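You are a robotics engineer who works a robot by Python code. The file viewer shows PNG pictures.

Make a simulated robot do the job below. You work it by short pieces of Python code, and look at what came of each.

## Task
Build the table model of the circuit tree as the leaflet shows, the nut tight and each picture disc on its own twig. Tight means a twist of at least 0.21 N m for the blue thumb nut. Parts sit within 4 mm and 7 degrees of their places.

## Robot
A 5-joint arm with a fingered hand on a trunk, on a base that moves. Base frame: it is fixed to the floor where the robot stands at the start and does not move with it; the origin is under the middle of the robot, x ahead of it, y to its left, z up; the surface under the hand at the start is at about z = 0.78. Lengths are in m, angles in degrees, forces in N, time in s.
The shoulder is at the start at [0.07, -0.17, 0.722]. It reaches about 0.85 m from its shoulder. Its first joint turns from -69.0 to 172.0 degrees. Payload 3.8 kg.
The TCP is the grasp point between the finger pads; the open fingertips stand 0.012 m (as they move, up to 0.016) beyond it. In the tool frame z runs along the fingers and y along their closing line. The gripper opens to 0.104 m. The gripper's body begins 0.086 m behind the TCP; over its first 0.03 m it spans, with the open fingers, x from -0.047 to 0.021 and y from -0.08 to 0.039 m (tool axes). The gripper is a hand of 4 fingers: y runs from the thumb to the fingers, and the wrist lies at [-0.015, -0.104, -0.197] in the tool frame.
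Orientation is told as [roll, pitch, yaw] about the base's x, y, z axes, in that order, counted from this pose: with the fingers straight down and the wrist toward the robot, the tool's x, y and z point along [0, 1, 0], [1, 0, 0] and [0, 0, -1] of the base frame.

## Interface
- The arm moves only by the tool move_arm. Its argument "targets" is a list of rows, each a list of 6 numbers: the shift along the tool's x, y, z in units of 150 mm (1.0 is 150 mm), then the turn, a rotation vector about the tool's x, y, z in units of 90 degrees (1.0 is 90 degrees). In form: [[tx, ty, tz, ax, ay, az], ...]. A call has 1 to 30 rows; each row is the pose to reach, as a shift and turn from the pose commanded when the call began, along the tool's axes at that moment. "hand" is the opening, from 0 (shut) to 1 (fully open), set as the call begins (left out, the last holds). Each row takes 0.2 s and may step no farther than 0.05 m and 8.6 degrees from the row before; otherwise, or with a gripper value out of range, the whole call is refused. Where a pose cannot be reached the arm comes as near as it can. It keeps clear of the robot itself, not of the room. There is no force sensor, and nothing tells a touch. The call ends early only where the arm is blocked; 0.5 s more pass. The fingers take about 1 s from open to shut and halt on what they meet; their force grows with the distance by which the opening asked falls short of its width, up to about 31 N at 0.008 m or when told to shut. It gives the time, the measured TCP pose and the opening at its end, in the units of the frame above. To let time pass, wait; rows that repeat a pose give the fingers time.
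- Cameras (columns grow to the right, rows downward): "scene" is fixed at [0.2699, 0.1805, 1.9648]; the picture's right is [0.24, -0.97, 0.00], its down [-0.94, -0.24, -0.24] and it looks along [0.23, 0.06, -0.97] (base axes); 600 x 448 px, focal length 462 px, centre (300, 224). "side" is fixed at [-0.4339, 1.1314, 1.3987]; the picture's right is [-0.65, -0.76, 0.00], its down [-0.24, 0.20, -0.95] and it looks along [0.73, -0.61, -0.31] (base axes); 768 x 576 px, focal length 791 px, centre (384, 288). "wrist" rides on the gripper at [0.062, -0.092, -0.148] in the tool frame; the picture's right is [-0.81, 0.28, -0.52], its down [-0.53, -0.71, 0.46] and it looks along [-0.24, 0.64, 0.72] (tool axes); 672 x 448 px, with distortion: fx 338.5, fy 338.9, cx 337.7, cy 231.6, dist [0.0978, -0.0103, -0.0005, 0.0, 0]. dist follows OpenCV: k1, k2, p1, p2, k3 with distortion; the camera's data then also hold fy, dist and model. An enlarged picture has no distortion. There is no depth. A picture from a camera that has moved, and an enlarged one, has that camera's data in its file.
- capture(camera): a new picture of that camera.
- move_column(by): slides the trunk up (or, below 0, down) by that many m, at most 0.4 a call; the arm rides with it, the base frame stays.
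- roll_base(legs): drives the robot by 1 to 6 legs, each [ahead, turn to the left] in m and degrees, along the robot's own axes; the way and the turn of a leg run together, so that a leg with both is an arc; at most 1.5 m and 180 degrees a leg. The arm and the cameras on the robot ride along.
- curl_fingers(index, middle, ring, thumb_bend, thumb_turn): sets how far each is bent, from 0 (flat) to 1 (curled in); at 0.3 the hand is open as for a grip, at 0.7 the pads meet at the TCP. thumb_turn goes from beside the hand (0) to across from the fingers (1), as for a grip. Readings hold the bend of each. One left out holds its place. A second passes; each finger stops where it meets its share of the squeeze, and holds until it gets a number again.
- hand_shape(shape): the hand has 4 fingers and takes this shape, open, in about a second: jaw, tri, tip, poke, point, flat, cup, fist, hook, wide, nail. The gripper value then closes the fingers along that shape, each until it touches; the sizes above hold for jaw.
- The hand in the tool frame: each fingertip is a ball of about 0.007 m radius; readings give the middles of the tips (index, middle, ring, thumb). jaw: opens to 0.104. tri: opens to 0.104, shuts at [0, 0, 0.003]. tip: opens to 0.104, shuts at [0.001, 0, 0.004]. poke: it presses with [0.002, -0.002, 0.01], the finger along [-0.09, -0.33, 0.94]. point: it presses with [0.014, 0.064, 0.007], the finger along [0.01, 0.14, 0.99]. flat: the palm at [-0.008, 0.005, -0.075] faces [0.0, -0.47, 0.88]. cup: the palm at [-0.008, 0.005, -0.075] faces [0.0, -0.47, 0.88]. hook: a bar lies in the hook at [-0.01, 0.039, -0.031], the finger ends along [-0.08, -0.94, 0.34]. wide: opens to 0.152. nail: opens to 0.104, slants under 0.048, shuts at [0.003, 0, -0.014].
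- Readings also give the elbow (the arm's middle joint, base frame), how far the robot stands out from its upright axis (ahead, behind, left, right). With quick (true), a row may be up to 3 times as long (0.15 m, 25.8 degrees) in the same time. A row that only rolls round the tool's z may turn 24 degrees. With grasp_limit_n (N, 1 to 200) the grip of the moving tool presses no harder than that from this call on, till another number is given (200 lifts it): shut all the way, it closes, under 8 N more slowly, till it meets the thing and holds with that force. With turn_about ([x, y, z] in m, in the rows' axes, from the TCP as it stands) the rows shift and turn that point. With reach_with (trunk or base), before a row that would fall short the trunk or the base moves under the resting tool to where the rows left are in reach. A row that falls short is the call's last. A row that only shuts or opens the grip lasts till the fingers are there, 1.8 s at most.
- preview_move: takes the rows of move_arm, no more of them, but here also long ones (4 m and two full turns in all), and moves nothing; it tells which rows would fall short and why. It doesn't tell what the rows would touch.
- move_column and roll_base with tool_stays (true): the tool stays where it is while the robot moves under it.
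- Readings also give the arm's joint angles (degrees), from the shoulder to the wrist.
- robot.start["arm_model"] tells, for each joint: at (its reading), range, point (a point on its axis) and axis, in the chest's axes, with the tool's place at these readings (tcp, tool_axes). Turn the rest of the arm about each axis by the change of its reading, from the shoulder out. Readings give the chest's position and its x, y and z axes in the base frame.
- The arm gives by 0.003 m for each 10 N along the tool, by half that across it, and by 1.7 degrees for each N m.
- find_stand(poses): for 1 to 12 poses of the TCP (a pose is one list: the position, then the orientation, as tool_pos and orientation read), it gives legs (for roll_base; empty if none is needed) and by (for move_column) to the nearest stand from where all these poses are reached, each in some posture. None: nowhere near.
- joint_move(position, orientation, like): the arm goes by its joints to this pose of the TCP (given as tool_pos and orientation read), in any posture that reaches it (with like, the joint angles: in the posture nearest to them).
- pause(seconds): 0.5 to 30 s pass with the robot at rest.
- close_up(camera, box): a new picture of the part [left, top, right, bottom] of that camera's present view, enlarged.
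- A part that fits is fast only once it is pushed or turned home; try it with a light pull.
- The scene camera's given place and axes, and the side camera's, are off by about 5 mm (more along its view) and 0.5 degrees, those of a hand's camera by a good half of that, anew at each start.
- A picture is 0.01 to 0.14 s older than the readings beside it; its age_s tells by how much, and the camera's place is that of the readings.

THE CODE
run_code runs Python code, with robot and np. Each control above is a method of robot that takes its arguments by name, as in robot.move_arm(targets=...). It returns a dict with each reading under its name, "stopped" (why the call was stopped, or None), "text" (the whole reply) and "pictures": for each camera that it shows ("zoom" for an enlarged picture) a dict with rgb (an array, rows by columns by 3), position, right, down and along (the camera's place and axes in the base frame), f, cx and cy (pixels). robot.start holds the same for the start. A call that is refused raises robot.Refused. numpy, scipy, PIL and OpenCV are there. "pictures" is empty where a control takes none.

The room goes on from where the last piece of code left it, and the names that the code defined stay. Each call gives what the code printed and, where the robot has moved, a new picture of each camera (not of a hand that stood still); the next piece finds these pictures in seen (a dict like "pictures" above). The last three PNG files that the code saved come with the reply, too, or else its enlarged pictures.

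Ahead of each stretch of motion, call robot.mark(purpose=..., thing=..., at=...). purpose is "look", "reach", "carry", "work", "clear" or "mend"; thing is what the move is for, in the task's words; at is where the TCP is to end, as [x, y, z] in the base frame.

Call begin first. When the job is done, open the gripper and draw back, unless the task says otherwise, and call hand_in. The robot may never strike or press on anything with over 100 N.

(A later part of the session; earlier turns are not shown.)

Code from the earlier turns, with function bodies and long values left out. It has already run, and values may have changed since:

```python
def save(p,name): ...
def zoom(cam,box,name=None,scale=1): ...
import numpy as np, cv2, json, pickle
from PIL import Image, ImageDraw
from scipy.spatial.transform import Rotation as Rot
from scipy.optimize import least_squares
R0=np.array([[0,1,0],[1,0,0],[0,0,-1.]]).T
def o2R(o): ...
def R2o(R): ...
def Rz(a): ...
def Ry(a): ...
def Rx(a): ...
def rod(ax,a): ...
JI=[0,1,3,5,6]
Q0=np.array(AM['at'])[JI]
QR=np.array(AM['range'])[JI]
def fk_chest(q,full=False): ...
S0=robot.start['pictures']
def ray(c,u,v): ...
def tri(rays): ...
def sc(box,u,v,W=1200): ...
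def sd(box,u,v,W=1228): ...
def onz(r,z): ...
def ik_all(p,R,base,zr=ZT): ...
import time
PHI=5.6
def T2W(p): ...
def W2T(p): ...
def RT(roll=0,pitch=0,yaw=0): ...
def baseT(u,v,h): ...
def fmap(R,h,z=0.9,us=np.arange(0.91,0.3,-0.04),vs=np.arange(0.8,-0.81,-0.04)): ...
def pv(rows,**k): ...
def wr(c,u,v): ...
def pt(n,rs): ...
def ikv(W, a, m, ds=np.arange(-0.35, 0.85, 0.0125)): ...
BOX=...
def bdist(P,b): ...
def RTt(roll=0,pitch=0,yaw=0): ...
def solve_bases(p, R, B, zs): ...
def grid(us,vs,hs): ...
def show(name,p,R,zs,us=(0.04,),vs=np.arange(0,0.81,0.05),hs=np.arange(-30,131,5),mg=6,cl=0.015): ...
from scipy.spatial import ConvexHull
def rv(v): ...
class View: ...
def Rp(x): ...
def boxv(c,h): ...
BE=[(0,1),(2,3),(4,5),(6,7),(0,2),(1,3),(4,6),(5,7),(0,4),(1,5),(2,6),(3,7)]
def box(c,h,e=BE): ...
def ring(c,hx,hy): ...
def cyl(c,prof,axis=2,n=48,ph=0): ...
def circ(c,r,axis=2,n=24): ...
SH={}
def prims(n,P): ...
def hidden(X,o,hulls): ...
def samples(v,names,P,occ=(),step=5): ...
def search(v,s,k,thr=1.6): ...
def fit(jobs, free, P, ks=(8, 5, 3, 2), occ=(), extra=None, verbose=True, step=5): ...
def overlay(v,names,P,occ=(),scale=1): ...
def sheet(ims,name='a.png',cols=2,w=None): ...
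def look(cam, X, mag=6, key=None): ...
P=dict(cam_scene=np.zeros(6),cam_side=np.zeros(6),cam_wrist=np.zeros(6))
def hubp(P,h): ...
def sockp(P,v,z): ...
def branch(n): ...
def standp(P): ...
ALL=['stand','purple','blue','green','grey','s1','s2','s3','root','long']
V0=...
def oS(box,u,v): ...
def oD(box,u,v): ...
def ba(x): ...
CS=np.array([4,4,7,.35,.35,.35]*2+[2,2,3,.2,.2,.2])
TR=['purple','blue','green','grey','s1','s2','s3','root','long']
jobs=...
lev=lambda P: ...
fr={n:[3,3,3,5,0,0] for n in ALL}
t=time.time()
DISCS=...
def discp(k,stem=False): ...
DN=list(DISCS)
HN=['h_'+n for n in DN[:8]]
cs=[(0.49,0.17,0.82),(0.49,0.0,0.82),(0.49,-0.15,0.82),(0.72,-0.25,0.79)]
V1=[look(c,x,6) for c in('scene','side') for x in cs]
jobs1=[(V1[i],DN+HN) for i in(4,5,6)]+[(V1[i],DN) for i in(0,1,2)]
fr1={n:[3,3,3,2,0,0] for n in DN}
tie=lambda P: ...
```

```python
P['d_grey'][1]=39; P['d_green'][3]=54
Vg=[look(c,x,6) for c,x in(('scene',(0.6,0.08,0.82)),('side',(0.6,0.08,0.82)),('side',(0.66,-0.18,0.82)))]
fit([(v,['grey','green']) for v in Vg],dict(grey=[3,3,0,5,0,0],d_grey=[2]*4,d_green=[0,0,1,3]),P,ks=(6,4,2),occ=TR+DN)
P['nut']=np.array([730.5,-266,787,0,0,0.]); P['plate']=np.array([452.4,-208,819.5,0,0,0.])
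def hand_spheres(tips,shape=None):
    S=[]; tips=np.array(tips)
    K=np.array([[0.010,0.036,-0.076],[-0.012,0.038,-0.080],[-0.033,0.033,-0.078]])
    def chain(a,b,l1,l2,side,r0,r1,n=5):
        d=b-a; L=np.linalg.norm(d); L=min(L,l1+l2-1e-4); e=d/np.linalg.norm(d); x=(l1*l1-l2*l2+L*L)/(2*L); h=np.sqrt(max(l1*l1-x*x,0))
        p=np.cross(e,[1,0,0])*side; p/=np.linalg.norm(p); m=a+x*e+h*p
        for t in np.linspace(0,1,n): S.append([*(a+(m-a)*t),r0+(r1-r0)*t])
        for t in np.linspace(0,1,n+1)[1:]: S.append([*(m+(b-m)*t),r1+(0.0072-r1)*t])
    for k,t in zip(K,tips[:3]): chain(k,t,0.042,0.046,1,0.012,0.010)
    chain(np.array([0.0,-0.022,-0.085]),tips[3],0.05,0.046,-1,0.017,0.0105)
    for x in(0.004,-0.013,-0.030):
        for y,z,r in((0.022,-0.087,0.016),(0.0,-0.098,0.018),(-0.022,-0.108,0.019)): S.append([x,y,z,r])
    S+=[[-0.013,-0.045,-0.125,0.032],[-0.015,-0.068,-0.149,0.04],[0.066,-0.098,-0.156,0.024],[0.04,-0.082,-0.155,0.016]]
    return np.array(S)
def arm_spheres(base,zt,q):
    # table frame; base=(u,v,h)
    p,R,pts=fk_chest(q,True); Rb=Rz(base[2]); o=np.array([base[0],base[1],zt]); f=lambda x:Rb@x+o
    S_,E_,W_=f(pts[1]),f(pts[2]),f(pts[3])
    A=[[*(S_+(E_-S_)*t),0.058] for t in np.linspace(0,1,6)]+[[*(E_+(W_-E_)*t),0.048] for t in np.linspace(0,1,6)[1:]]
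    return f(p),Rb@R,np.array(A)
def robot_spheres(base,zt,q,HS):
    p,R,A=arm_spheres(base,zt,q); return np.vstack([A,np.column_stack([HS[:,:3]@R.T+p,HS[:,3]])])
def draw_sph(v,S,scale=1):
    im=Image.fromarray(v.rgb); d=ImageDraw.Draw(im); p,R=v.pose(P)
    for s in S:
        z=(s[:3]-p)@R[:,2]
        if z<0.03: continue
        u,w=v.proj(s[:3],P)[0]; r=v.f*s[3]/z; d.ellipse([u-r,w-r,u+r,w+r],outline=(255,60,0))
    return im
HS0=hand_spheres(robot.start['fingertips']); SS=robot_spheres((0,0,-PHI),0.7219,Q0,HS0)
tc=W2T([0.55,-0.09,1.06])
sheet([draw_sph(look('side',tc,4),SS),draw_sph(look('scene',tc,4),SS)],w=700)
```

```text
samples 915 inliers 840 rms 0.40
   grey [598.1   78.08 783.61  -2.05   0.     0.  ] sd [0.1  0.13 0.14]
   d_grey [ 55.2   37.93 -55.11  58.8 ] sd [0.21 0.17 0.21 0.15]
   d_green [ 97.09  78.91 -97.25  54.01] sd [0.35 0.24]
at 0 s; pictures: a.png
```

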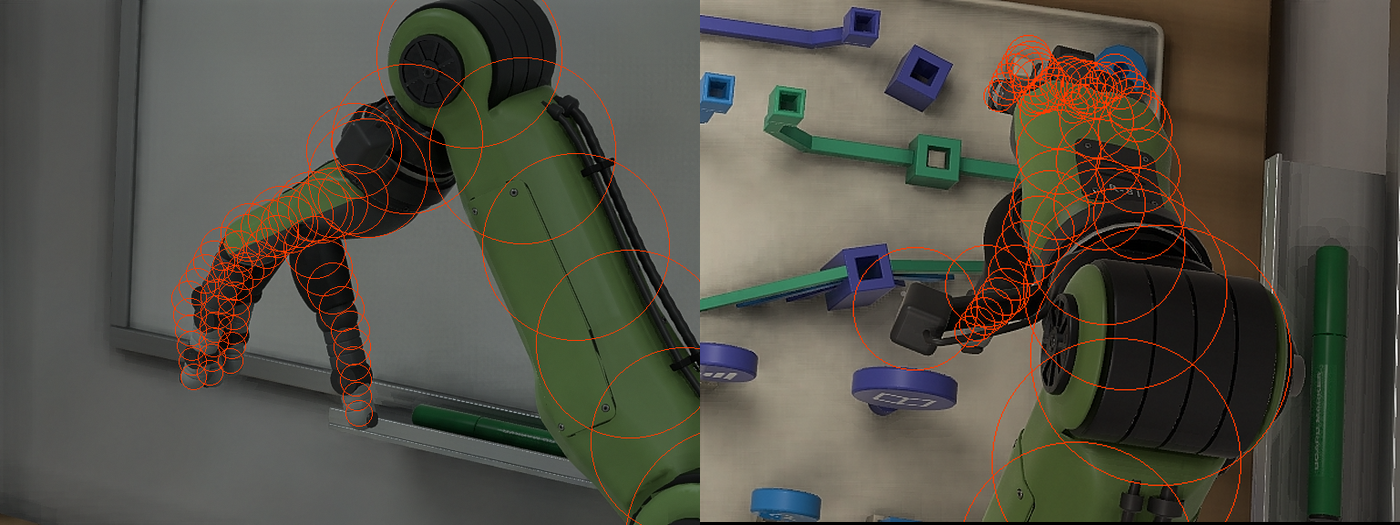

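```python
va=look('side',tc,4); vb=look('scene',tc,4)
print('ledge',tri([va.ray(330*768/700,410*768/700,P),vb.ray(566*600/700,157*600/700,P)]))
BOX['ledge']=([-2,-1,0.905],[0.64,-0.300,0.945]); BOX['wall']=([-2,-1,0],[2,-0.345,3]); BOX['bracket']=([0.80,0.57,1.28],[1,0.62,1.4])
POST=np.array(P['stand'][:3])*1e-3; ZB=POST[2]; ZT0=0.7836
def robust(p,R,zs,B,mg=7,cl=0.015):
    S=solve_bases(p,R,B,zs); S=S[(S[:,9]>mg)&(S[:,10]>cl)]
    if not len(S): return S
    ok=np.ones(len(S),bool); key={}
    for dlt in ([.012,0,0],[-.012,0,0],[0,.012,0],[0,-.012,0],[0,0,1.5],[0,0,-1.5]):
        Bp=S[:,:3]+dlt; Bp[:,0]+=np.arange(len(S))*1e-9
        T=solve_bases(p,R,Bp,zs); mp={}
        for t in T: mp.setdefault(t[0],[]).append(t)
        for i in range(len(S)):
            if ok[i]: ok[i]=any(np.abs(t[4:9]-S[i,4:9]).max()<11 and abs(t[3]-S[i,3])<0.06 and t[9]>2 and t[10]>0.005 for t in mp.get(Bp[i,0],[]))
    return S[ok]
BG=grid(np.arange(-0.16,0.041,0.04),np.arange(0,0.81,0.05),np.arange(-30,131,5))
def X(n): return np.array(P[n][:3])*1e-3
t=time.time()
SOL={}
def sol(key,p,R,zs):
    if key not in SOL: SOL[key]=robust(p,R,zs,BG)
    return SOL[key]
def summ(n,S): 
    print(n,len(S),'' if not len(S) else 'v %.2f-%.2f h %d-%d d %.2f-%.2f'%(S[:,1].min(),S[:,1].max(),S[:,2].min(),S[:,2].max(),S[:,3].min(),S[:,3].max()))
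for r in (0,12,28): summ(('post',r),sol(('post',r),POST,RTt(r),[0.83 if r==28 else 0.98,1.115]))
for n in ('root','purple','blue','green','grey'):
    for r in (0,12,28): summ((n,r),sol((n,r,0),X(n),RTt(r,0,P[n][3]),[0.80,0.92]))
for n in ('long','s1','s2','s3'):
    for k in (-2,-1,0,1):
        for r in (0,12,28):
            S=sol((n,r,k),X(n),RTt(r,0,P[n][3]+90*k),[0.80,0.92])
            if len(S): summ((n,r,round(P[n][3]+90*k)),S)
print(time.time()-t)
```

```text
ledge (array([ 0.6441, -0.2916,  0.9282]), [np.float64(0.0006320361356316503), np.float64(0.0006320361356320033)])
('post', 0) 500 v 0.05-0.80 h -10-130 d -0.10-0.18
('post', 12) 536 v 0.00-0.80 h 0-130 d -0.17-0.35
('post', 28) 144 v 0.10-0.80 h 25-130 d -0.04-0.35
('root', 0) 484 v 0.00-0.45 h -5-105 d -0.13-0.55
('root', 12) 392 v 0.00-0.40 h 0-100 d -0.09-0.55
('root', 28) 0 
('purple', 0) 87 v 0.00-0.55 h 10-120 d 0.21-0.54
('purple', 12) 307 v 0.00-0.55 h 10-120 d 0.16-0.55
('purple', 28) 360 v 0.00-0.50 h 15-115 d 0.13-0.54
('blue', 0) 213 v 0.00-0.70 h -10-130 d 0.01-0.55
('blue', 12) 454 v 0.00-0.65 h 5-125 d 0.14-0.54
('blue', 28) 502 v 0.00-0.60 h 10-120 d 0.16-0.55
('green', 0) 172 v 0.00-0.40 h 0-105 d -0.04-0.54
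('green', 12) 311 v 0.00-0.35 h 5-100 d 0.15-0.54
('green', 28) 0 
('grey', 0) 346 v 0.00-0.70 h -20-130 d -0.13-0.55
('grey', 12) 566 v 0.00-0.65 h -5-120 d -0.14-0.55
('grey', 28) 535 v 0.00-0.60 h 0-120 d -0.10-0.55
('long', 0, -139) 15 v 0.00-0.30 h 15-35 d 0.39-0.53
('long', 12, -139) 28 v 0.00-0.35 h 15-45 d 0.38-0.54
('long', 28, -139) 62 v 0.00-0.45 h 15-50 d 0.33-0.54
('long', 0, -49) 134 v 0.00-0.45 h -20-105 d -0.03-0.54
('long', 12, -49) 173 v 0.00-0.40 h -25-100 d -0.07-0.54
('s1', 0, -126) 36 v 0.15-0.80 h 15-60 d 0.02-0.54
('s1', 12, -126) 70 v 0.05-0.80 h 15-80 d -0.06-0.54
('s1', 28, -126) 119 v 0.25-0.80 h 10-85 d -0.10-0.54
('s1', 0, -36) 335 v 0.00-0.80 h -30-130 d -0.10-0.55
('s1', 12, -36) 421 v 0.00-0.80 h -30-130 d -0.17-0.55
('s1', 28, -36) 580 v 0.00-0.80 h -20-110 d -0.22-0.55
('s1', 0, 54) 815 v 0.00-0.75 h 5-130 d -0.11-0.55
('s1', 12, 54) 755 v 0.00-0.70 h 10-130 d -0.11-0.55
('s1', 28, 54) 592 v 0.00-0.60 h 15-125 d -0.11-0.55
('s1', 0, 144) 33 v 0.00-0.30 h 30-70 d 0.23-0.37
('s1', 12, 144) 8 v 0.00-0.15 h 50-70 d 0.22-0.31
('s1', 28, 144) 1 v 0.10-0.10 h 55-55 d 0.24-0.24
('s2', 0, -111) 15 v 0.00-0.30 h 35-55 d 0.39-0.54
('s2', 12, -111) 34 v 0.00-0.35 h 30-60 d 0.36-0.54
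('s2', 28, -111) 81 v 0.00-0.45 h 20-65 d 0.35-0.55
('s2', 0, -21) 24 v 0.00-0.30 h 10-85 d 0.39-0.53
('s2', 12, -21) 91 v 0.00-0.40 h 5-105 d 0.20-0.55
('s2', 28, -21) 201 v 0.00-0.35 h 10-95 d 0.15-0.53
('s2', 0, 69) 76 v 0.00-0.20 h 25-90 d 0.19-0.50
('s2', 12, 69) 31 v 0.00-0.10 h 35-75 d 0.22-0.43
('s3', 0, -163) 11 v 0.00-0.35 h 5-20 d 0.38-0.54
('s3', 12, -163) 20 v 0.05-0.40 h 10-30 d 0.37-0.54
('s3', 28, -163) 18 v 0.15-0.45 h 15-45 d 0.36-0.52
('s3', 0, -73) 228 v 0.00-0.50 h -10-100 d -0.14-0.55
('s3', 12, -73) 316 v 0.00-0.50 h -25-95 d -0.10-0.54
('s3', 28, -73) 432 v 0.05-0.50 h -30-95 d -0.15-0.55
37.30658483505249
at 0 s; pictures: 068_zoom.png, 069_zoom.png
```

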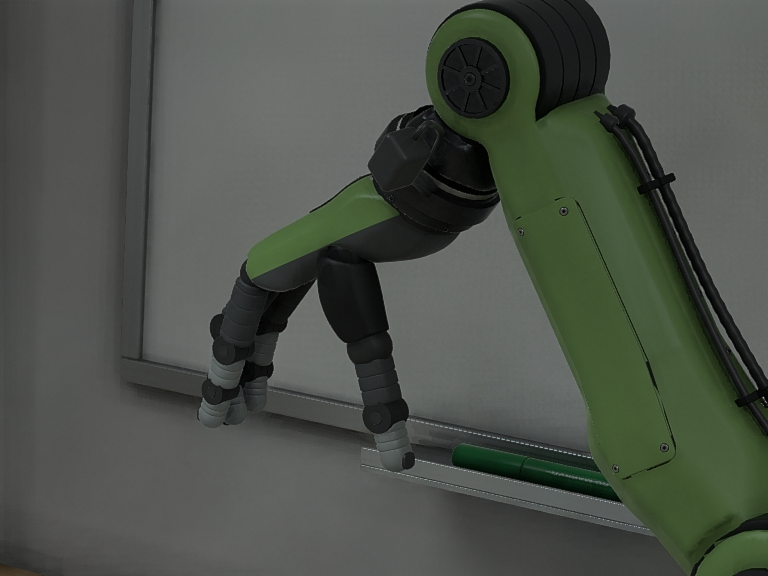

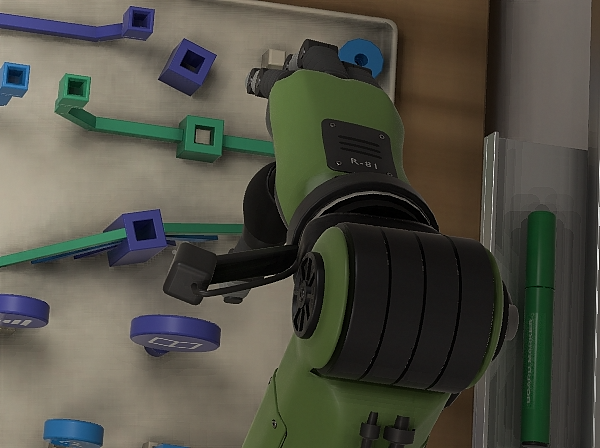

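```python
def nopic(): Image.new('RGB',(8,8)).save('a.png')
BOX['ledge']=([-2,-1,0.905],[0.646,-0.290,0.932]); BOX['wall']=([-2,-1,0],[2,-0.348,3])
SOL={}
for r in (22,25,28): summ(('root',r),sol(('root',r,0),X('root'),RTt(r,0,P['root'][3]),[0.825,0.92]))
for r in (20,25): summ(('green',r),sol(('green',r,0),X('green'),RTt(r,0,0),[0.80,0.92]))
for y in (0,-30,-60,-90):
    for r in (-10,0,12): summ(('nut',r,y),sol(('nut',r,y),X('nut'),RTt(r,0,y),[0.795,0.92]))
for r,pi in ((0,0),(0,-10),(0,-20),(12,-20),(-15,-20)):
    summ(('plate',r,pi),sol(('plate',r,pi),X('plate'),RTt(r,pi,0),[0.815,0.92]))
    summ(('slot',r,pi),sol(('slot',r,pi),POST+[-0.05,0,0],RTt(r,pi,0),[0.825,0.92]))
# nut turning: how much the hand must lean about the pinch line over a stroke at fixed trunk
def ik5(q0,p,y):
    def f(q):
        pp,R=fk_chest(q); return np.r_[(pp-p)*100,(R[:,1]-y)*20]
    s=least_squares(f,q0,bounds=(QR[:,0]+2,QR[:,1]-2)); return s.x,np.linalg.norm(s.fun)
res=[]
for r in (-10,0,10):
  S=solve_bases(POST,RTt(r,0,0),grid(np.arange(-0.16,0.041,0.05),np.arange(0,0.81,0.1),np.arange(-30,131,10)),[1.045,1.09]); S=S[(S[:,9]>8)&(S[:,10]>0.015)]
  for s in S:
    pc,Rc=fk_chest(s[4:9]); rr={}
    for sg in(1,-1):
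        q=s[4:9]
        for a in (10,20,30,40):
            q,e=ik5(np.clip(q,QR[:,0]+2.1,QR[:,1]-2.1),pc,Rz(sg*a)@Rc[:,1])
            if e>0.1: break
            R=Rz(-sg*a)@fk_chest(q)[1]; rr[sg*a]=np.degrees(Rot.from_matrix(R@Rc.T).as_rotvec()@Rc[:,1])
    res.append((r,s,rr))
def span(rr,tol):
    ks=[0]
    for sg in(1,-1):
        for a in(10,20,30,40):
            if sg*a in rr and abs(rr[sg*a])<=tol: ks.append(sg*a)
            else: break
    return max(ks)-min(ks)
for tol in (6,15):
    res.sort(key=lambda x:-span(x[2],tol))
    for r,s,rr in res[:6]: print(tol,r,np.round(s[:9],2),span(rr,tol),{k:round(v) for k,v in sorted(rr.items())})
```

```text
('root', 22) 307 v 0.00-0.40 h 5-95 d -0.15-0.55
('root', 25) 297 v 0.00-0.35 h 5-95 d -0.14-0.55
('root', 28) 271 v 0.00-0.35 h 5-90 d -0.17-0.55
('green', 20) 0 
('green', 25) 0 
('nut', -10, 0) 24 v 0.00-0.20 h 60-100 d 0.36-0.54
('nut', 0, 0) 0 
('nut', 12, 0) 0 
('nut', -10, -30) 27 v 0.00-0.25 h 5-40 d 0.38-0.54
('nut', 0, -30) 10 v 0.00-0.10 h 5-25 d 0.41-0.53
('nut', 12, -30) 0 
('nut', -10, -60) 22 v 0.00-0.20 h 25-50 d 0.36-0.54
('nut', 0, -60) 29 v 0.00-0.25 h 15-45 d 0.39-0.54
('nut', 12, -60) 33 v 0.00-0.25 h 5-40 d 0.38-0.54
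('nut', -10, -90) 6 v 0.00-0.15 h 40-50 d 0.40-0.50
('nut', 0, -90) 18 v 0.00-0.25 h 30-50 d 0.35-0.53
('nut', 12, -90) 32 v 0.00-0.30 h 25-50 d 0.36-0.54
('plate', 0, 0) 418 v 0.00-0.50 h -20-85 d -0.22-0.55
('slot', 0, 0) 335 v 0.00-0.80 h -20-130 d -0.10-0.55
('plate', 0, -10) 383 v 0.00-0.50 h -20-75 d -0.24-0.55
('slot', 0, -10) 448 v 0.00-0.80 h 10-130 d -0.07-0.55
('plate', 0, -20) 317 v 0.15-0.50 h -20-55 d -0.24-0.54
('slot', 0, -20) 557 v 0.00-0.80 h 10-130 d -0.09-0.55
('plate', 12, -20) 0 
('slot', 12, -20) 530 v 0.00-0.80 h 10-130 d -0.10-0.54
('plate', -15, -20) 409 v 0.05-0.55 h -30-85 d -0.25-0.54
('slot', -15, -20) 507 v 0.00-0.80 h 5-130 d -0.08-0.55
6 -10 [ -0.11   0.5   80.     0.08  80.95  81.5   26.28 -77.7   -1.74] 40 {-40: 18, -30: 15, -20: 11, -10: 8, 10: 6, 20: 2, 30: -1, 40: -4}
6 -10 [ -0.06   0.7   60.     0.    90.33  73.37  40.86 -92.82 -16.84] 40 {-40: 19, -30: 16, -20: 13, -10: 11, 10: 4, 20: 1, 30: -2, 40: -5}
6 -10 [ -0.01   0.8   50.    -0.03  95.37  69.48  45.48 -99.51 -24.48] 40 {-40: 20, -30: 17, -20: 15, -10: 14, 10: 3, 20: 1, 30: -2, 40: -5}
6 0 [ -0.06   0.4  100.     0.02  89.42  99.24  36.67 -89.76   0.95] 40 {-40: 5, -30: 2, -20: -2, -10: -6, 10: -7, 20: -11, 30: -14, 40: -17}
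6 0 [ -0.06   0.7   60.     0.01 100.37  73.71  34.36 -91.47 -16.69] 40 {-40: 9, -30: 6, -20: 3, -10: -1, 10: -5, 20: -8, 30: -11, 40: -15}
6 0 [ -0.01   0.3  110.    -0.02  84.84 103.25  43.98 -98.46   8.36] 40 {-40: 5, -30: 2, -20: -1, -10: -4, 10: -9, 20: -12, 30: -15, 40: -18}
15 0 [ -0.06   0.7   60.     0.01 100.37  73.71  34.36 -91.47 -16.69] 80 {-40: 9, -30: 6, -20: 3, -10: -1, 10: -5, 20: -8, 30: -11, 40: -15}
15 0 [ -0.01   0.8   50.    -0.03 104.8   69.74  37.64 -98.21 -23.46] 80 {-40: 9, -30: 6, -20: 3, -10: -1, 10: -5, 20: -8, 30: -11, 40: -15}
15 -10 [ -0.06   0.5   90.    -0.    83.74  94.93  41.45 -94.28  -6.19] 80 {-40: 15, -30: 12, -20: 10, -10: 13, 10: -1, 20: -3, 30: -6, 40: -9}
15 -10 [ -0.06   0.5  100.     0.02  85.05 106.85  34.03 -87.58  -8.65] 80 {-40: 12, -30: 9, -20: 6, -10: 3, 10: -3, 20: -6, 30: -10, 40: -14}
15 -10 [ -0.01   0.4  110.    -0.04  80.67 111.5   43.34 -99.5   -2.19] 80 {-40: 10, -30: 7, -20: 2, -10: 5, 10: -4, 20: -7, 30: -11, 40: -15}
15 -10 [  -0.01    0.7    70.     -0.04   92.98   86.77   53.3  -105.42  -21.15] 80 {-40: 14, -30: 12, -20: 13, -10: -4, 10: -1, 20: -4, 30: -6, 40: -9}
at 0 s; pictures: none, as the robot has not moved
```

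```python
BOX['tree']=([0.77,0.32,0.78],[0.797,0.725,1.13])
HUBZ=dict(root=0,long=50,purple=90,sA=110,blue=135,sB=155,green=180,sC=200,grey=225)
TW=dict(play=('purple',1),mail=('purple',0),phone=('blue',1),lens=('blue',0),plant=('green',1),bars=('green',0),cloud=('grey',1),gauge=('grey',0))
def twig(n):
    b,i=TW[n]; d=P['d_'+b]; return np.array([POST[0],POST[1]+d[2*i]*1e-3,ZB+(HUBZ[b]+d[2*i+1])*1e-3])
def wrap(a): return (a+180)%360-180
def base_cost(A,B):
    du=B[None,:,0]-A[:,None,0]; dv=B[None,:,1]-A[:,None,1]; L=np.hypot(du,dv); c=np.degrees(np.arctan2(dv,du)); ha=A[:,None,2]+0*L; hb=B[None,:,2]+0*L
    T=lambda a:np.where(abs(a)<2.6,0,abs(a)/30+1.0)
    best=np.where(L<1e-6,T(hb-ha),1e3)
    for off in (0,180):
        cc=wrap(c+off-60)+60; ok=(cc>-25)&(cc<150)&(L>1e-6)
        best=np.minimum(best,np.where(ok,T(cc-ha)+L/0.2+1+T(hb-cc),1e3))
        for half,rest in ((cc-ha,hb-(2*cc-ha)),(hb-cc,(2*cc-hb)-ha)):
            o2=ok&(abs(half)<40)&((A[:,None,0]+B[None,:,0])/2+L/2*np.tan(np.radians(abs(half))/2)<0.05)
            best=np.minimum(best,np.where(o2,np.maximum(L/0.2,abs(2*half)/30)+1+T(rest),1e3))
    return best
def trans(A,za,B,zb):
    c=base_cost(A,B)+abs((A[:,None,3]+za)-(B[None,:,3]+zb))/0.12
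    dq=np.abs(A[:,None,4:9]-B[None,:,4:9]); return c+dq.max(2)/35+dq.sum(2)/200
def unary(S): return np.maximum(0,16-S[:,9])*0.25+np.maximum(0,0.04-S[:,10])*40+np.maximum(0,12-abs(S[:,5]))*0.15+np.maximum(0,S[:,0]-0.02)*20
def spacer_opts(n): return [(28,k,P[n][3]+90*k) for k in(-2,-1,0)]
def mkops(order):
    O=[]
    for n,slot in zip(['root','long','purple',order[0],'blue',order[1],'green',order[2],'grey'],HUBZ):
        zf=ZB+HUBZ[slot]*1e-3+dict(root=0.04,long=0.03).get(n,0.017); zg=zf-ZB-HUBZ[slot]*1e-3+ZT0
        if n in('long','s1','s2','s3'): op=spacer_opts(n)
        else: op=[(r,0,P[n][3]) for r in dict(green=(12,),grey=(0,12)).get(n,(28,))]
        O.append((n,[(r,y,sol((n,r,k),X(n),RTt(r,0,y),[zg,0.92]),sol(('post',r,slot),POST,RTt(r),[zf,zf-HUBZ[slot]*1e-3+0.285])) for r,k,y in op],0.92,1.105))
    O.append(('nut',[(0,y,sol(('nut',0,y),X('nut'),RTt(0,0,y),[0.795,0.92]),sol(('post',0,'nut'),POST,RTt(0),[1.04,1.10])) for y in(-30,-60,-90)],0.92,1.10))
    for n in TW:
        tw=twig(n); rs=dict(mail=(0,12),lens=(0,12),bars=(0,12),gauge=(0,)).get(n,(0,12,24))
        O.append((n,[(r,0,sol((n,r,0),X(n),RTt(r),[0.82,0.92]),sol(('tw',n,r),tw,RTt(r),[tw[2]+0.02,max(tw[2]+0.07,1.05)])) for r in rs],0.92,max(tw[2]+0.07,1.05)))
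    O.append(('plate',[(0,0,sol(('plate',0,-20),X('plate'),RTt(0,-20,0),[0.815,0.92]),sol(('slot',0,-20),POST+[-0.05,0,0],RTt(0,-20,0),[0.825,0.92]))],0.92,0.92))
    O.append(('book',[(r,0,sol(('book',r,0),X('book'),RTt(r),[0.83,0.92]),sol(('post',r,'book'),POST,RTt(r),[1.095,1.13])) for r in(0,12)],0.92,1.13))
    return O
def dp(O,start,z0):
    prev=np.array([start]); pc=np.zeros(1); pz=z0; hist=[]
    for n,opts,za,zb in O:
        rows=[];cs=[];bk=[]
        for r,y,A,B in opts:
            if not len(A) or not len(B): continue
            c1=pc[:,None]+trans(prev,pz,A,za); i1=c1.argmin(0); c1=c1.min(0)+unary(A)
            c2=c1[:,None]+trans(A,za,B,zb); i2=c2.argmin(0); c2=c2.min(0)+unary(B)
            rows.append(B); cs.append(c2); bk+=[(r,y,A[j],i1[j]) for j in i2]
        prev=np.vstack(rows); pc=np.concatenate(cs); pz=zb; hist.append((n,prev,bk))
    i=pc.argmin(); tot=pc[i]; plan=[]
    for n,B,bk in hist[::-1]: r,y,A,j=bk[i]; plan.append((n,r,y,A,B[i])); i=j
    return tot,plan[::-1]
def showplan(plan):
    for n,r,y,A,B in plan: print('%-7s r%2d y%4d'%(n,r,y),' | '.join('%5.2f %4.2f %4d d%5.2f q%s m%d c%.3f'%(s[0],s[1],s[2],s[3],np.round(s[4:9]).astype(int),s[9],s[10]) for s in(A,B)))
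SOL={}; t=time.time(); st=np.r_[0,0,-5,-0.26,Q0,2,1]
best=None
for order in (('s1','s2','s3'),('s3','s2','s1'),('s2','s1','s3'),('s1','s3','s2')):
    tot,pl=dp(mkops(order),st,0.98); print(order,tot,time.time()-t)
    if best is None or tot<best[0]: best=(tot,pl)
showplan(best[1]); PLAN=best[1]
```

```text
('s1', 's2', 's3') 226.96162303640313 85.15689992904663
('s3', 's2', 's1') 225.52121085960994 102.25297451019287
('s2', 's1', 's3') 226.49602159280914 119.90306210517883
('s1', 's3', 's2') 224.76861220710532 137.13744115829468
root    r28 y  16 -0.16 0.00   85 d 0.38 q[146 122  20 -80 -56] m18 c0.017 | -0.08 0.30   65 d-0.04 q[109  49  17 -76  21] m14 c0.034
long    r28 y-139 -0.08 0.30   35 d 0.35 q[ 37  63  15 -76 133] m12 c0.059 | -0.04 0.55   95 d 0.12 q[130 108  45 -93 -18] m22 c0.039
purple  r28 y   0 -0.04 0.25   85 d 0.34 q[146 121  30 -79 -45] m24 c0.046 | -0.04 0.55   95 d 0.12 q[130 108  45 -93 -18] m22 c0.039
s1      r28 y -35 -0.04 0.55   85 d 0.35 q[160 133  74 -89 -35] m9 c0.041 | -0.04 0.55   95 d 0.12 q[130 108  45 -93 -18] m22 c0.039
blue    r28 y   0 -0.08 0.40   70 d 0.32 q[141 115  16 -77 -47] m13 c0.046 | -0.08 0.40   70 d-0.06 q[114  62  26 -87  11] m24 c0.039
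s3      r28 y -72 -0.08 0.40   55 d 0.08 q[111 114  39 -78  15] m32 c0.060 | -0.08 0.40   95 d 0.04 q[118  95  34 -85   0] m29 c0.039
green   r12 y   0 -0.08 0.10   85 d 0.37 q[137 126  25 -69 -53] m20 c0.039 |  0.00 0.75   85 d 0.16 q[124 113  39 -89 -35] m25 c0.052
s2      r28 y -21 -0.04 0.10   85 d 0.38 q[150 127  37 -68 -36] m20 c0.033 | -0.04 0.10   85 d 0.02 q[ 96  58  24 -72  34] m21 c0.051
grey    r 0 y  -2 -0.08 0.00   40 d 0.39 q[ 21  24  91 -84  39] m31 c0.046 |  0.00 0.15   80 d 0.16 q[ 63  52  48 -89  37] m25 c0.064
nut     r 0 y -60 -0.08 0.00   45 d 0.41 q[ 45  52  16 -59  68] m14 c0.070 | -0.04 0.25  115 d 0.06 q[ 82 105  23 -79  12] m21 c0.061
play    r 0 y   0 -0.04 0.60   55 d 0.15 q[ 126  111   42 -100  -65] m15 c0.052 | -0.04 0.60   55 d 0.01 q[104  74  31 -90 -23] m24 c0.041
mail    r12 y   0 -0.04 0.60   55 d 0.45 q[143 130  19 -78 -82] m16 c0.110 |  0.00 0.75  110 d 0.37 q[135 133  32 -63 -36] m13 c0.046
phone   r12 y   0  0.00 0.70   60 d 0.46 q[145 131  23 -77 -80] m15 c0.088 |  0.00 0.70   60 d 0.07 q[119  89  27 -91 -31] m23 c0.078
lens    r 0 y   0 -0.16 0.40   65 d 0.16 q[125 115  46 -99 -61] m16 c0.112 | -0.08 0.65   80 d 0.02 q[ 93  83  38 -91  -4] m24 c0.063
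plant   r 0 y   0 -0.12 0.55   55 d 0.15 q[ 125  109   41 -100  -64] m15 c0.110 |  0.00 0.75   65 d 0.05 q[110  94  34 -91 -35] m23 c0.063
bars    r 0 y   0 -0.16 0.40   65 d 0.12 q[120 108  39 -94 -52] m20 c0.078 | -0.08 0.60   70 d 0.01 q[ 90  70  40 -93   0] m22 c0.042
cloud   r12 y   0 -0.08 0.60   70 d 0.44 q[151 135  44 -88 -78] m11 c0.110 | -0.08 0.60   70 d 0.06 q[112  84  24 -83 -16] m21 c0.028
gauge   r 0 y   0 -0.08 0.60   70 d 0.17 q[ 127  120   53 -103  -61] m12 c0.056 | -0.08 0.60   70 d 0.01 q[ 93  74  38 -92  -4] m22 c0.039
plate   r 0 y   0 -0.16 0.35   50 d 0.06 q[141  98  50 -99 -67] m15 c0.023 | -0.16 0.55  105 d 0.06 q[110 116  38 -64 -22] m31 c0.046
book    r 0 y   0 -0.16 0.25   75 d 0.13 q[121 116  48 -98 -51] m17 c0.076 | -0.04 0.65   75 d-0.01 q[100  88  45 -99 -17] m15 c0.036
at 0 s; pictures: none, as the robot has not moved
```

```python
CSIDE=View('side',S0['side']).pose(P)[0]
def side_clear(s,tgt,ztcp):
    p,R,A=arm_spheres(s[:3],s[3]+ztcp,s[4:9])
    body=[[s[0],s[1],z,0.2] for z in np.arange(0.6,s[3]+ztcp+0.05,0.1)]
    A=np.vstack([A,body]); d=CSIDE-tgt; L=np.linalg.norm(d); d/=L; t=np.clip((A[:,:3]-tgt)@d,0,L)
    return (np.linalg.norm(A[:,:3]-tgt-np.outer(t,d),axis=1)-A[:,3]).min()
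VIS={}
def visf(key,S,tgt,z):
    if key not in VIS: VIS[key]=S[np.array([side_clear(s,tgt,z)>0.05 for s in S],bool)] if len(S) else S
    return VIS[key]
def mkops2(order):
    O=[]
    for n,opts,za,zb in mkops(order):
        tg=twig(n) if n in TW else (POST+[-0.05,0,0.02] if n=='plate' else POST+[0,0,0.27])
        O.append((n,[(r,y,A,visf((n,r,len(B),B.sum()),B,tg,tg[2]+0.04)) for r,y,A,B in opts],za,zb))
    return O
def unary(S): return np.maximum(0,18-S[:,9])*0.3+np.maximum(0,0.04-S[:,10])*60+np.maximum(0,12-abs(S[:,5]))*0.15+np.maximum(0,S[:,0]-0.02)*20
best=None
for order in (('s1','s3','s2'),('s3','s2','s1'),('s1','s2','s3')):
    tot,pl=dp(mkops2(order),st,0.98); print(order,tot)
    if best is None or tot<best[0]: best=(tot,pl,order)
showplan(best[1]); PLAN=best[1]; ORDER=best[2]
```

```text
('s1', 's3', 's2') 239.4908378819946
('s3', 's2', 's1') 240.92361431681132
('s1', 's2', 's3') 241.21772022406356
root    r28 y  16 -0.16 0.00   85 d 0.38 q[146 122  20 -80 -56] m18 c0.017 | -0.08 0.25  100 d 0.04 q[110  89  26 -75  13] m24 c0.039
long    r28 y-139  0.04 0.45   20 d 0.34 q[ 38  63  17 -68 122] m15 c0.059 | -0.08 0.20   85 d 0.02 q[104  67  19 -71  23] m16 c0.039
purple  r28 y   0 -0.08 0.20   85 d 0.35 q[143 118  17 -67 -40] m14 c0.046 | -0.08 0.45   95 d 0.08 q[122  99  34 -84  -7] m31 c0.039
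s1      r28 y -35 -0.04 0.70   65 d 0.38 q[151 127  38 -73 -40] m19 c0.046 | -0.08 0.45   95 d 0.08 q[122  99  34 -84  -7] m31 c0.039
blue    r28 y   0 -0.08 0.30   85 d 0.37 q[149 124  33 -80 -48] m20 c0.046 | -0.08 0.40   95 d 0.04 q[118  95  34 -85   0] m29 c0.039
s3      r28 y -72 -0.08 0.40   55 d 0.08 q[111 114  39 -78  15] m32 c0.060 | -0.08 0.40   95 d 0.04 q[118  95  34 -85   0] m29 c0.039
green   r12 y   0 -0.08 0.10   85 d 0.37 q[137 126  25 -69 -53] m20 c0.039 | -0.04 0.50  110 d 0.14 q[115 121  40 -83 -16] m26 c0.052
s2      r28 y -21 -0.04 0.20   70 d 0.34 q[141 118  17 -64 -35] m15 c0.033 | -0.04 0.40  110 d 0.12 q[126 113  47 -88  -8] m26 c0.051
grey    r 0 y  -2 -0.12 0.00   40 d 0.42 q[ 26  24  77 -75  37] m40 c0.065 |  0.00 0.15   80 d 0.16 q[ 63  52  48 -89  37] m25 c0.064
nut     r 0 y -60 -0.08 0.00   45 d 0.41 q[ 45  52  16 -59  68] m14 c0.070 | -0.04 0.25  115 d 0.06 q[ 82 105  23 -79  12] m21 c0.061
play    r 0 y   0 -0.04 0.60   55 d 0.15 q[ 126  111   42 -100  -65] m15 c0.052 | -0.04 0.60   55 d 0.01 q[104  74  31 -90 -23] m24 c0.041
mail    r12 y   0 -0.04 0.60   55 d 0.45 q[143 130  19 -78 -82] m16 c0.110 |  0.00 0.75  110 d 0.37 q[135 133  32 -63 -36] m13 c0.046
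phone   r24 y   0  0.00 0.65   60 d 0.46 q[149 132  24 -85 -75] m15 c0.073 |  0.00 0.65   60 d 0.03 q[127  85  29 -98 -24] m16 c0.071
lens    r 0 y   0 -0.16 0.40   65 d 0.16 q[125 115  46 -99 -61] m16 c0.112 | -0.08 0.65   80 d 0.02 q[ 93  83  38 -91  -4] m24 c0.063
plant   r 0 y   0 -0.12 0.55   55 d 0.15 q[ 125  109   41 -100  -64] m15 c0.110 | -0.04 0.65   50 d-0.02 q[102  65  34 -94 -18] m21 c0.063
bars    r 0 y   0 -0.16 0.40   65 d 0.12 q[120 108  39 -94 -52] m20 c0.078 | -0.08 0.60   70 d 0.01 q[ 90  70  40 -93   0] m22 c0.042
cloud   r12 y   0 -0.08 0.60   70 d 0.44 q[151 135  44 -88 -78] m11 c0.110 | -0.08 0.60   70 d 0.06 q[112  84  24 -83 -16] m21 c0.028
gauge   r 0 y   0 -0.08 0.60   70 d 0.17 q[ 127  120   53 -103  -61] m12 c0.056 | -0.08 0.60   70 d 0.01 q[ 93  74  38 -92  -4] m22 c0.039
plate   r 0 y   0 -0.16 0.40   40 d 0.06 q[140  91  32 -90 -67] m25 c0.023 | -0.16 0.55  105 d 0.06 q[110 116  38 -64 -22] m31 c0.046
book    r 0 y   0 -0.16 0.25   75 d 0.13 q[121 116  48 -98 -51] m17 c0.076 | -0.08 0.50   70 d 0.01 q[ 90  70  40 -93   0] m22 c0.036
at 0 s; pictures: none, as the robot has not moved
```

```python
mot = r'''
LOG=[]
class St: pass
s_=St()
def upd(r):
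    s_.r=r; s_.p=W2T(r['tool_pos']); s_.R=Rz(-PHI)@o2R(r['orientation']); s_.q=np.array(r['joint angles'])[JI]
    c=W2T(r['chest position']); A=np.array(r['chest axes']); s_.zt=c[2]; s_.base=np.array([c[0],c[1],np.degrees(np.arctan2(A[0][1],A[0][0]))-PHI])
    s_.tips=np.array(r['fingertips']); s_.w=r['width']; LOG.append({k:v for k,v in r.items() if k!='pictures'})
    if r.get('stopped'): print('STOPPED:',r['stopped'])
    return r
def rpy(R): 
    e=Rot.from_matrix(R@R0.T).as_euler('xyz',degrees=True); return e
def status():
    p,R,_=arm_spheres(s_.base,s_.zt,s_.q)
    print('t',s_.r['time_s'],'tcp',np.round(s_.p*1e3,1),'rpy',np.round(rpy(s_.R),2),'base',np.round(s_.base,3),'zt %.4f'%s_.zt,'q',s_.q,'w',s_.w,'| fk err',np.round((s_.p-p)*1e3,1),np.round(np.degrees(Rot.from_matrix(s_.R@R.T).as_rotvec()),2))
def mark(purpose,thing,p): robot.mark(purpose=purpose,thing=thing,at=[round(float(x),4) for x in T2W(p)])
def relrow(p0,Ra,p1,Rb): return [float(x) for x in np.r_[Ra.T@(p1-p0)/0.15,Rot.from_matrix(Ra.T@Rb).as_rotvec()/(np.pi/2)]]
def chest_now():
    p,R=fk_chest(s_.q); Rc=s_.R@R.T; return s_.p-Rc@p,Rc
def ik_now(p,R,q0=None,C=None):
    # joints that give x, y and the orientation; the height is left to the column
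    o,Rc=C or chest_now(); q0=s_.q if q0 is None else q0
    def f(q):
        a,b=fk_chest(q); return np.r_[(o+Rc@a-p)[:2]*1e3,np.degrees(Rot.from_matrix(Rc@b@R.T).as_rotvec())*3]
    s=least_squares(f,np.clip(q0,QR[:,0]+1.1,QR[:,1]-1.1),bounds=(QR[:,0]+1,QR[:,1]-1)); a,b=fk_chest(s.x)
    return s.x,(o+Rc@a)[2],np.abs(s.fun).max()
def qpath(qs,slow=1.0):
    qs=np.array(qs,float); seg=np.r_[0,np.cumsum(np.linalg.norm(np.diff(qs,axis=0),axis=1)+1e-9)]; seg/=seg[-1]
    if len(qs)>2:
        from scipy.interpolate import PchipInterpolator
        f=PchipInterpolator(seg,qs)
    else: f=lambda t:qs[0]+np.outer(t,qs[1]-qs[0])
    for N in range(1,61):
        t=np.arange(N+1)/N; t=0.6*t+0.4*t*t*(3-2*t); Q=f(t); F=[fk_chest(q) for q in Q]
        if all(np.linalg.norm(b[0]-a[0])<0.046*slow and np.degrees(Rot.from_matrix(a[1].T@b[1]).magnitude())<8.2*slow for a,b in zip(F,F[1:])) and np.abs(np.diff(Q,axis=0)).max()<13*slow: return Q,F
def arm_to(q,via=(),slow=1.0,**k):
    Q,F=qpath([s_.q,*via,q],slow); i=0
    while i<len(F)-1:
        j=min(i+30,len(F)-1); rows=[relrow(*F[i],*f) for f in F[i+1:j+1]]
        pv_=robot.preview_move(targets=rows)
        if 'row' in str(pv_.get('would fall short')): print('PREVIEW',pv_['text']); raise RuntimeError('falls short')
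        r=upd(robot.move_arm(targets=rows,**k)); i=j
        if r.get('stopped'): raise RuntimeError(r['text'])
    return r
def col(dz):
    n=int(np.ceil(abs(dz)/0.4))
    for i in range(n):
        r=upd(robot.move_column(by=float(dz/n)))
        if r.get('stopped'): raise RuntimeError(r['text'])
def colz(z): col(z-s_.p[2])
def grip(h,lim=None,n=1):
    k={} if lim is None else dict(grasp_limit_n=lim)
    return upd(robot.move_arm(targets=[[0]*6]*n,hand=float(h),**k))
def leg_sim(b,l,n=None):
    n=n or max(2,int(max(abs(l[0])/0.02,abs(l[1])/2))+1); out=[]
    for t in np.linspace(0,1,n+1)[1:]:
        a=np.radians(l[1]*t); L=l[0]*t*np.sinc(a/2/np.pi); d=np.radians(b[2])+a/2
        out.append(np.array([b[0]+L*np.cos(d),b[1]+L*np.sin(d),b[2]+l[1]*t]))
    return out
def base_routes(A,B):
    du,dv=B[0]-A[0],B[1]-A[1]; L=np.hypot(du,dv); out=[]
    if L<0.016: out.append([[0,B[2]-A[2]]] if abs(B[2]-A[2])>2.0 else [])
    else:
        c=np.degrees(np.arctan2(dv,du))
        for off,sg in((0,1),(180,-1)):
            cc=wrap(c+off-60)+60
            if not -35<cc<160: continue
            arc=lambda hf:[sg*L/np.sinc(hf/180),2*hf]
            out.append([[0,cc-A[2]],[sg*L,0],[0,B[2]-cc]])
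            if abs(cc-A[2])<45: out.append([arc(cc-A[2]),[0,B[2]-(2*cc-A[2])]])
            if abs(B[2]-cc)<45: out.append([[0,2*cc-B[2]-A[2]],arc(B[2]-cc)])
    res=[]
    for lg in out:
        lg=[[float(a),float(b)] for a,b in lg if abs(a)>0.002 or abs(b)>2.0]; path=[np.array(A[:3],float)]
        for l in lg: path+=leg_sim(path[-1],l)
        pa=np.array(path)
        if pa[:,0].max()<0.052 and pa[:,1].min()>-0.015 and pa[:,0].min()>-0.19: res.append((sum(max(abs(a)/0.2,abs(b)/30)+1 for a,b in lg),lg,path))
    return sorted(res,key=lambda x:x[0])
def extra_prims(n):
    o=[]
    if n in('purple','blue','green','grey'):
        d=P['d_'+n]
        for v,z in(d[:2],d[2:]):
            s=np.sign(v); zk=min(38,z-17); o.append(np.vstack([boxv([0,v-s*(zk-10),10],[4,4,4]),boxv([0,v,zk],[4,4,4])])); o.append(boxv([0,v,(zk+z)/2],[4,4,(z-zk)/2])); o.append(boxv([0,(v-s*(zk-10))/2,10],[4,abs(v-s*(zk-10))/2,4]))
    if n=='root': o.append(np.vstack([boxv([0,0,25],[3.5,13,24]),boxv([0,0,3],[3.5,103,3])]))
    if n in DISCS: r=P['dd'][DISCS[n][2]]; o.append(boxv([0,0,-r-8],[4,4,8] if n!='book' else [7,7,8]))
    return o
def solids(n):
    x=P[n]; return [V for k,V,e in prims(n,P) if k!='line']+[(V@Rp(x).T+np.array(x[:3]))*1e-3 for V in extra_prims(n)]
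def hull_eq(V): return np.unique(np.round(ConvexHull(V).equations,5),axis=0)
def world(skip=()):
    O=[(n,hull_eq(V),V.min(0),V.max(0)) for n in PARTS if n not in skip for V in solids(n)]
    for n,b in ENV.items(): O.append((n,None,np.array(b[0],float),np.array(b[1],float)))
    V=np.array([[u,v,z] for v in(-0.156,0.275) for u,z in((0.79,0.78),(0.943,1.05),(0.98,0.78),(0.98,1.05))]); O.append(('leaflet',hull_eq(V),V.min(0),V.max(0)))
    return O
def clear(S,O,detail=False):
    best=(9,'',-1); al={}
    for n,E,lo,hi in O:
        d=np.linalg.norm(np.maximum(np.maximum(lo-S[:,:3],S[:,:3]-hi),0),axis=1)
        if E is not None and (d-S[:,3]).min()<0.06: d=np.maximum(d,(S[:,:3]@E[:,:3].T+E[:,3]).max(1))
        d=d-S[:,3]; i=d.argmin()
        if d[i]<best[0]: best=(round(float(d[i]),4),n,int(i))
        if detail and d[i]<al.get(n,(0.012,))[0]: al[n]=(round(float(d[i]),4),int(i))
    return al if detail else best
def held_spheres(n):
    pts=[]
    for V in solids(n):
        if len(V)==8: 
            for i,j in BE: m=int(np.linalg.norm(V[i]-V[j])/0.015)+2; pts+=list(np.linspace(V[i],V[j],m))
        else: pts+=list(V[::max(1,len(V)//24)])
    pts=np.unique(np.round((np.array(pts)-s_.p)@s_.R/0.004),axis=0)*0.004
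    return np.column_stack([pts,np.full(len(pts),0.002)])
def plan_transit(B,qB,zB,held=None,need=0.025,skip=(),HS=None,zmin=None):
    # to base B, joints qB, with the TCP at zB: column, base and arm in some order, column
    HS=hand_spheres(s_.tips) if HS is None else HS
    if held: HS=np.vstack([HS,held_spheres(held)])
    O=world(tuple(skip)+((held,) if held else ())); z2=zB-fk_chest(qB)[0][2]; Q=np.linspace(s_.q,qB,int(np.abs(qB-s_.q).max()/2.5)+2); res=[]
    zs=sorted(set([s_.zt,z2]+list(np.arange(min(s_.zt,z2),1.475,0.02))),key=lambda z:abs(z-s_.zt)+abs(z-z2)+(0 if z in(s_.zt,z2) else 0.1)+0.01*abs(z-z2))
    for c,legs,path in base_routes(s_.base,B)[:3]:
        for order in (('ba','ab') if legs else ('ba',)):
            if order=='ba': SS=[robot_spheres(b,0,s_.q,HS) for b in path]+[robot_spheres(path[-1],0,q,HS) for q in Q]
            else: SS=[robot_spheres(path[0],0,q,HS) for q in Q]+[robot_spheres(b,0,qB,HS) for b in path]
            SS=np.vstack(SS)
            for z in zs:
                if z>1.48 or (zmin and z<zmin): continue
                cl=clear(SS+[0,0,z,0],O)
                if cl[0]>=need:
                    a=robot_spheres(path[0],0,s_.q,HS); b=robot_spheres(path[-1],0,qB,HS)
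                    c1=clear(np.vstack([a+[0,0,x,0] for x in np.linspace(s_.zt,z,15)]),O) if z<s_.zt else (9,); c2=clear(np.vstack([b+[0,0,x,0] for x in np.linspace(z,z2,15)]),O)
                    if c1[0]<0.012: continue
                    res.append(dict(cost=c+(abs(z-s_.zt)+abs(z-z2))/0.12+(z!=s_.zt)+(z!=z2)+(order=='ab')*1.5,z1=z,z2=z2,legs=legs,order=order,cl=cl,cl2=c2,end=path[-1])); break
    return sorted(res,key=lambda x:x['cost'])
def brief(t): return 'cost %.1f col %+.3f %s legs %s col %+.3f clear %s end %s'%(t['cost'],t['z1']-s_.zt,t['order'],np.round(t['legs'],2).tolist(),t['z2']-t['z1'],t['cl'],t['cl2'])
'''
open('mot.py','w').write(mot); exec(mot)
PARTS=ALL+DN+HN+['nut','plate']
ENV={k:BOX[k] for k in('wall','ledge','back','shelf','bracket')}; ENV['table']=([0.388,-0.36,0],[0.985,0.705,0.7836])
upd(robot.start); status()
import inspect
RL=25
def spacer_opts(n): return [(RL,k,P[n][3]+90*k) for k in(-2,-1,0)]
def mkops(order):
    O=[]
    for n,slot in zip(['root','long','purple',order[0],'blue',order[1],'green',order[2],'grey'],HUBZ):
        zf=ZB+HUBZ[slot]*1e-3+dict(root=0.04,long=0.03).get(n,0.017); zg=zf-ZB-HUBZ[slot]*1e-3+ZT0
        if n in('long','s1','s2','s3'): op=spacer_opts(n)
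        else: op=[(r,0,P0[n][3]) for r in dict(green=(12,),grey=(0,12)).get(n,(RL,))]
        if n in DONE: continue
        O.append((n,[(r,y,sol((n,r,k),X(n),RTt(r,0,y),[zg,0.92]),sol(('post',r,slot),POST,RTt(r),[zf,zf-HUBZ[slot]*1e-3+0.285])) for r,k,y in op],0.92,1.105))
    O.append(('nut',[(0,y,sol(('nut',0,y),X('nut'),RTt(0,0,y),[0.795,0.92]),sol(('post',0,'nut'),POST,RTt(0),[1.04,1.10])) for y in(-30,-60,-90)],0.92,1.10))
    for n in TW:
        tw=twig(n); rs=dict(mail=(0,12),lens=(0,12),bars=(0,12),gauge=(0,)).get(n,(0,12,24))
        O.append((n,[(r,0,sol((n,r,0),X(n),RTt(r),[0.82,0.92]),sol(('tw',n,r),tw,RTt(r),[tw[2]+0.02,max(tw[2]+0.07,1.05)])) for r in rs],0.92,max(tw[2]+0.07,1.05)))
    O.append(('plate',[(0,0,sol(('plate',0,-20),X('plate'),RTt(0,-20,0),[0.815,0.92]),sol(('slot',0,-20),POST+[-0.05,0,0],RTt(0,-20,0),[0.825,0.92]))],0.92,0.92))
    O.append(('book',[(r,0,sol(('book',r,0),X('book'),RTt(r),[0.83,0.92]),sol(('post',r,'book'),POST,RTt(r),[1.095,1.13])) for r in(0,12)],0.92,1.13))
    return [o for o in O if o[0] not in DONE]
import copy; P0=copy.deepcopy(P); DONE=[]
BG=grid(np.arange(-0.12,0.041,0.04),np.arange(0,0.81,0.05),np.arange(-30,131,5)); SOL={}; VIS={}
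tot,PLAN=dp(mkops2(ORDER),st,0.98); print(tot); showplan(PLAN[:4])
A=PLAN[0][3]
for t in plan_transit(A[:3],A[4:9],0.92): print(brief(t))
```

```text
t 0.0 tcp [ 580.6 -141.5  980.5] rpy [-0.1  0.  -5.6] base [-0.  -0.  -5.6] zt 0.7219 q [ 126.9   -6.5   23.1 -113.     6.5] w 0.1038 | fk err [-0.3  1.6 -0.1] [-0.11  0.01 -0.  ]
242.04978566167185
root    r25 y  16 -0.12 0.00   90 d 0.43 q[151 129  31 -83 -63] m17 c0.026 | -0.08 0.25   70 d-0.00 q[102  52  19 -74  24] m16 c0.031
long    r25 y-139 -0.12 0.20   40 d 0.37 q[ 38  60  17 -84 138] m15 c0.064 | -0.04 0.45  105 d 0.09 q[123 110  47 -92  -9] m23 c0.039
purple  r25 y   0 -0.04 0.25   85 d 0.38 q[145 123  24 -71 -47] m22 c0.051 | -0.04 0.55   95 d 0.10 q[126 107  45 -94 -16] m21 c0.039
s1      r25 y -35  0.00 0.75   60 d 0.38 q[148 126  34 -73 -43] m20 c0.051 | -0.04 0.60   90 d 0.11 q[128 106  41 -93 -20] m22 c0.039
at 0 s; pictures: none, as the robot has not moved
```

```python
print(base_routes(s_.base,A[:3])[:1][0][:2] if base_routes(s_.base,A[:3]) else None)
print(clear(robot_spheres(s_.base,s_.zt,s_.q,HS0),world()))
S=SOL[('root',25,0)]
c=trans(st[None],0.98,S,0.92)[0]+unary(S)
for i in np.argsort(c)[:10]:
    s=S[i]; T=plan_transit(s[:3],s[4:9],0.92); print(np.round(c[i],1),np.round(s[:4],2),np.round(s[4:9]),np.round(s[9:],3),brief(T[0]) if T else None)
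```

```text
(5.427430668351174, [[-0.11982928907573645, 10.751473310825258], [0.0, 84.84852668917475]])
(0.0669, 'ledge', 4)
16.9 [-0.12  0.   90.    0.43] [151. 129.  31. -83. -63.] [17.684  0.026] None
18.3 [-0.12  0.   55.    0.45] [-45.  75.  60.  23. 119.] [20.992  0.024] cost 11.9 col +0.660 ba legs [[-0.12, 10.75], [0.0, 49.85]] col -0.012 clear (0.0279, 'wall', 6469) end (0.0279, 'wall', 5)
18.3 [-0.12  0.05 85.    0.4 ] [147. 126.  29. -86. -63.] [20.615  0.026] None
18.3 [ 0.    0.25 65.    0.38] [141. 125.  22. -96. -74.] [19.164  0.026] None
18.4 [-0.12  0.   60.    0.48] [-43.  68.  52.  28. 116.] [22.691  0.026] cost 12.5 col +0.700 ba legs [[-0.12, 10.75], [0.0, 54.85]] col -0.024 clear (0.0326, 'blue', 5746) end (0.0521, 'wall', 5)
18.5 [-0.08  0.   60.    0.52] [-42.  62.  54.  25. 109.] [24.071  0.026] cost 11.2 col +0.719 ba legs [[-0.08, 10.53], [0.0, 55.07]] col +0.000 clear (0.027, 'blue', 5810) end (0.0423, 'wall', 5)
18.6 [-0.12  0.   65.    0.5 ] [-41.  62.  42.  34. 114.] [24.99   0.026] cost 13.1 col +0.740 ba legs [[-0.12, 10.75], [0.0, 59.85]] col -0.042 clear (0.0439, 'grey', 5810) end (0.0542, 'wall', 10)
18.7 [-0.08  0.   65.    0.55] [-39.  56.  43.  31. 107.] [27.047  0.026] None
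18.7 [-0.12  0.   85.    0.48] [150. 129.  14. -70. -66.] [12.49   0.026] None
18.8 [-0.12  0.   70.    0.51] [-38.  58.  30.  41. 112.] [27.683  0.026] None
at 0 s; pictures: none, as the robot has not moved
```

```python
def backward(O):
    V={}; nxt=None
    for n,opts,za,zb in O[::-1]:
        L=[]
        for r,y,A,B in opts:
            if not len(A) or not len(B): continue
            vb=unary(B)+(0 if nxt is None else (trans(B,zb,nxt[0],nxt[2])+nxt[1][None,:]).min(1))
            va=unary(A)+(trans(A,za,B,zb)+vb[None,:]).min(1); L.append(dict(r=r,y=y,A=A,B=B,va=va,vb=vb))
        V[n]=L; nxt=(np.vstack([l['A'] for l in L]),np.concatenate([l['va'] for l in L]),za)
    return V
VAL=backward(mkops2(ORDER))
def cur(): 
    p=fk_chest(s_.q)[0]; return np.r_[s_.base,-p[2],s_.q,9,9][None]
def choose(n,which,z,roll=None,held=None,nmax=25,show=4,need=0.025,filt=None,**k):
    C=[]
    for l in VAL[n]:
        if roll is not None and l['r']!=roll: continue
        S=l[which]; v=l['va' if which=='A' else 'vb']; S2=S.copy()
        near=np.hypot(S[:,0]-s_.base[0],S[:,1]-s_.base[1])<0.016; S2[near,:2]=s_.base[:2]
        c=trans(cur(),s_.p[2],S2,z)[0]+v
        C+=[(c[i],v[i],l['r'],l['y'],S[i]) for i in range(len(S)) if filt is None or filt(S[i],l)]
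    C.sort(key=lambda x:x[0]); out=[]
    for c,v,r,y,s in C[:nmax]:
        T=plan_transit(s[:3],s[4:9],z,held,need,**k)
        if T: dq=np.abs(s[4:9]-s_.q); out.append((T[0]['cost']+v+dq.max()/35+dq.sum()/200,r,y,s,T[0]))
    out.sort(key=lambda x:x[0])
    for c,r,y,s,t in out[:show]: print('%.1f r%d y%d'%(c,r,y),np.round(s[:4],2),np.round(s[4:9]).astype(int),'m%d'%s[9],brief(t))
    return out
t=time.time(); C=choose('root','A',0.92,nmax=60,show=10); print(time.time()-t)
```

```text
243.2 r25 y16 [-0.12  0.2  40.   -0.03] [ 135   68   11 -105  -34] m8 cost 13.5 col +0.167 ba legs [[0.0, 126.43], [0.23, 0.0], [0.0, -80.83]] col +0.000 clear (0.0541, 'wall', 9482) end (0.0541, 'wall', 10)
247.4 r25 y16 [-0.08  0.   60.    0.52] [-42  62  54  25 109] m24 cost 11.2 col +0.719 ba legs [[-0.08, 10.53], [0.0, 55.07]] col +0.000 clear (0.027, 'blue', 5810) end (0.0423, 'wall', 5)
248.1 r25 y16 [-0.12  0.   60.    0.48] [-43  68  52  28 116] m22 cost 12.5 col +0.700 ba legs [[-0.12, 10.75], [0.0, 54.85]] col -0.024 clear (0.0326, 'blue', 5746) end (0.0521, 'wall', 5)
248.5 r25 y16 [-0.12  0.   55.    0.45] [-45  75  60  23 119] m20 cost 11.9 col +0.660 ba legs [[-0.12, 10.75], [0.0, 49.85]] col -0.012 clear (0.0279, 'wall', 6469) end (0.0279, 'wall', 5)
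248.7 r25 y16 [-0.12  0.   65.    0.5 ] [-41  62  42  34 114] m24 cost 13.1 col +0.740 ba legs [[-0.12, 10.75], [0.0, 59.85]] col -0.042 clear (0.0439, 'grey', 5810) end (0.0542, 'wall', 10)
255.4 r25 y16 [-0.12  0.05 50.    0.42] [-46  79  58  29 120] m20 cost 18.8 col +0.620 ba legs [[0.0, 162.73], [0.13, 0.0], [0.0, -107.13]] col +0.000 clear (0.0295, 'blue', 12402) end (0.0513, 'wall', 5)
255.6 r25 y16 [-0.12  0.05 45.    0.39] [-46  87  65  26 124] m19 cost 18.7 col +0.589 ba legs [[0.0, 162.73], [0.13, 0.0], [0.0, -112.13]] col +0.000 clear (0.0271, 'wall', 13573) end (0.034, 'wall', 5)
255.9 r25 y16 [-0.12  0.05 60.    0.47] [-43  67  42  38 115] m22 cost 20.4 col +0.700 ba legs [[0.0, 162.73], [0.13, 0.0], [0.0, -97.13]] col -0.032 clear (0.0321, 'blue', 12402) end (0.0542, 'wall', 10)
256.2 r25 y16 [-0.12  0.05 55.    0.45] [-45  73  51  33 117] m21 cost 20.4 col +0.680 ba legs [[0.0, 162.73], [0.13, 0.0], [0.0, -102.13]] col -0.033 clear (0.0292, 'blue', 12466) end (0.0542, 'wall', 10)
256.2 r25 y16 [-0.12  0.05 65.    0.48] [-41  62  31  44 113] m25 cost 20.8 col +0.740 ba legs [[0.0, 162.73], [0.13, 0.0], [0.0, -92.13]] col -0.059 clear (0.0333, 'grey', 12274) end (0.0542, 'wall', 10)
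1324.6330213546753
at 0 s; pictures: none, as the robot has not moved
```

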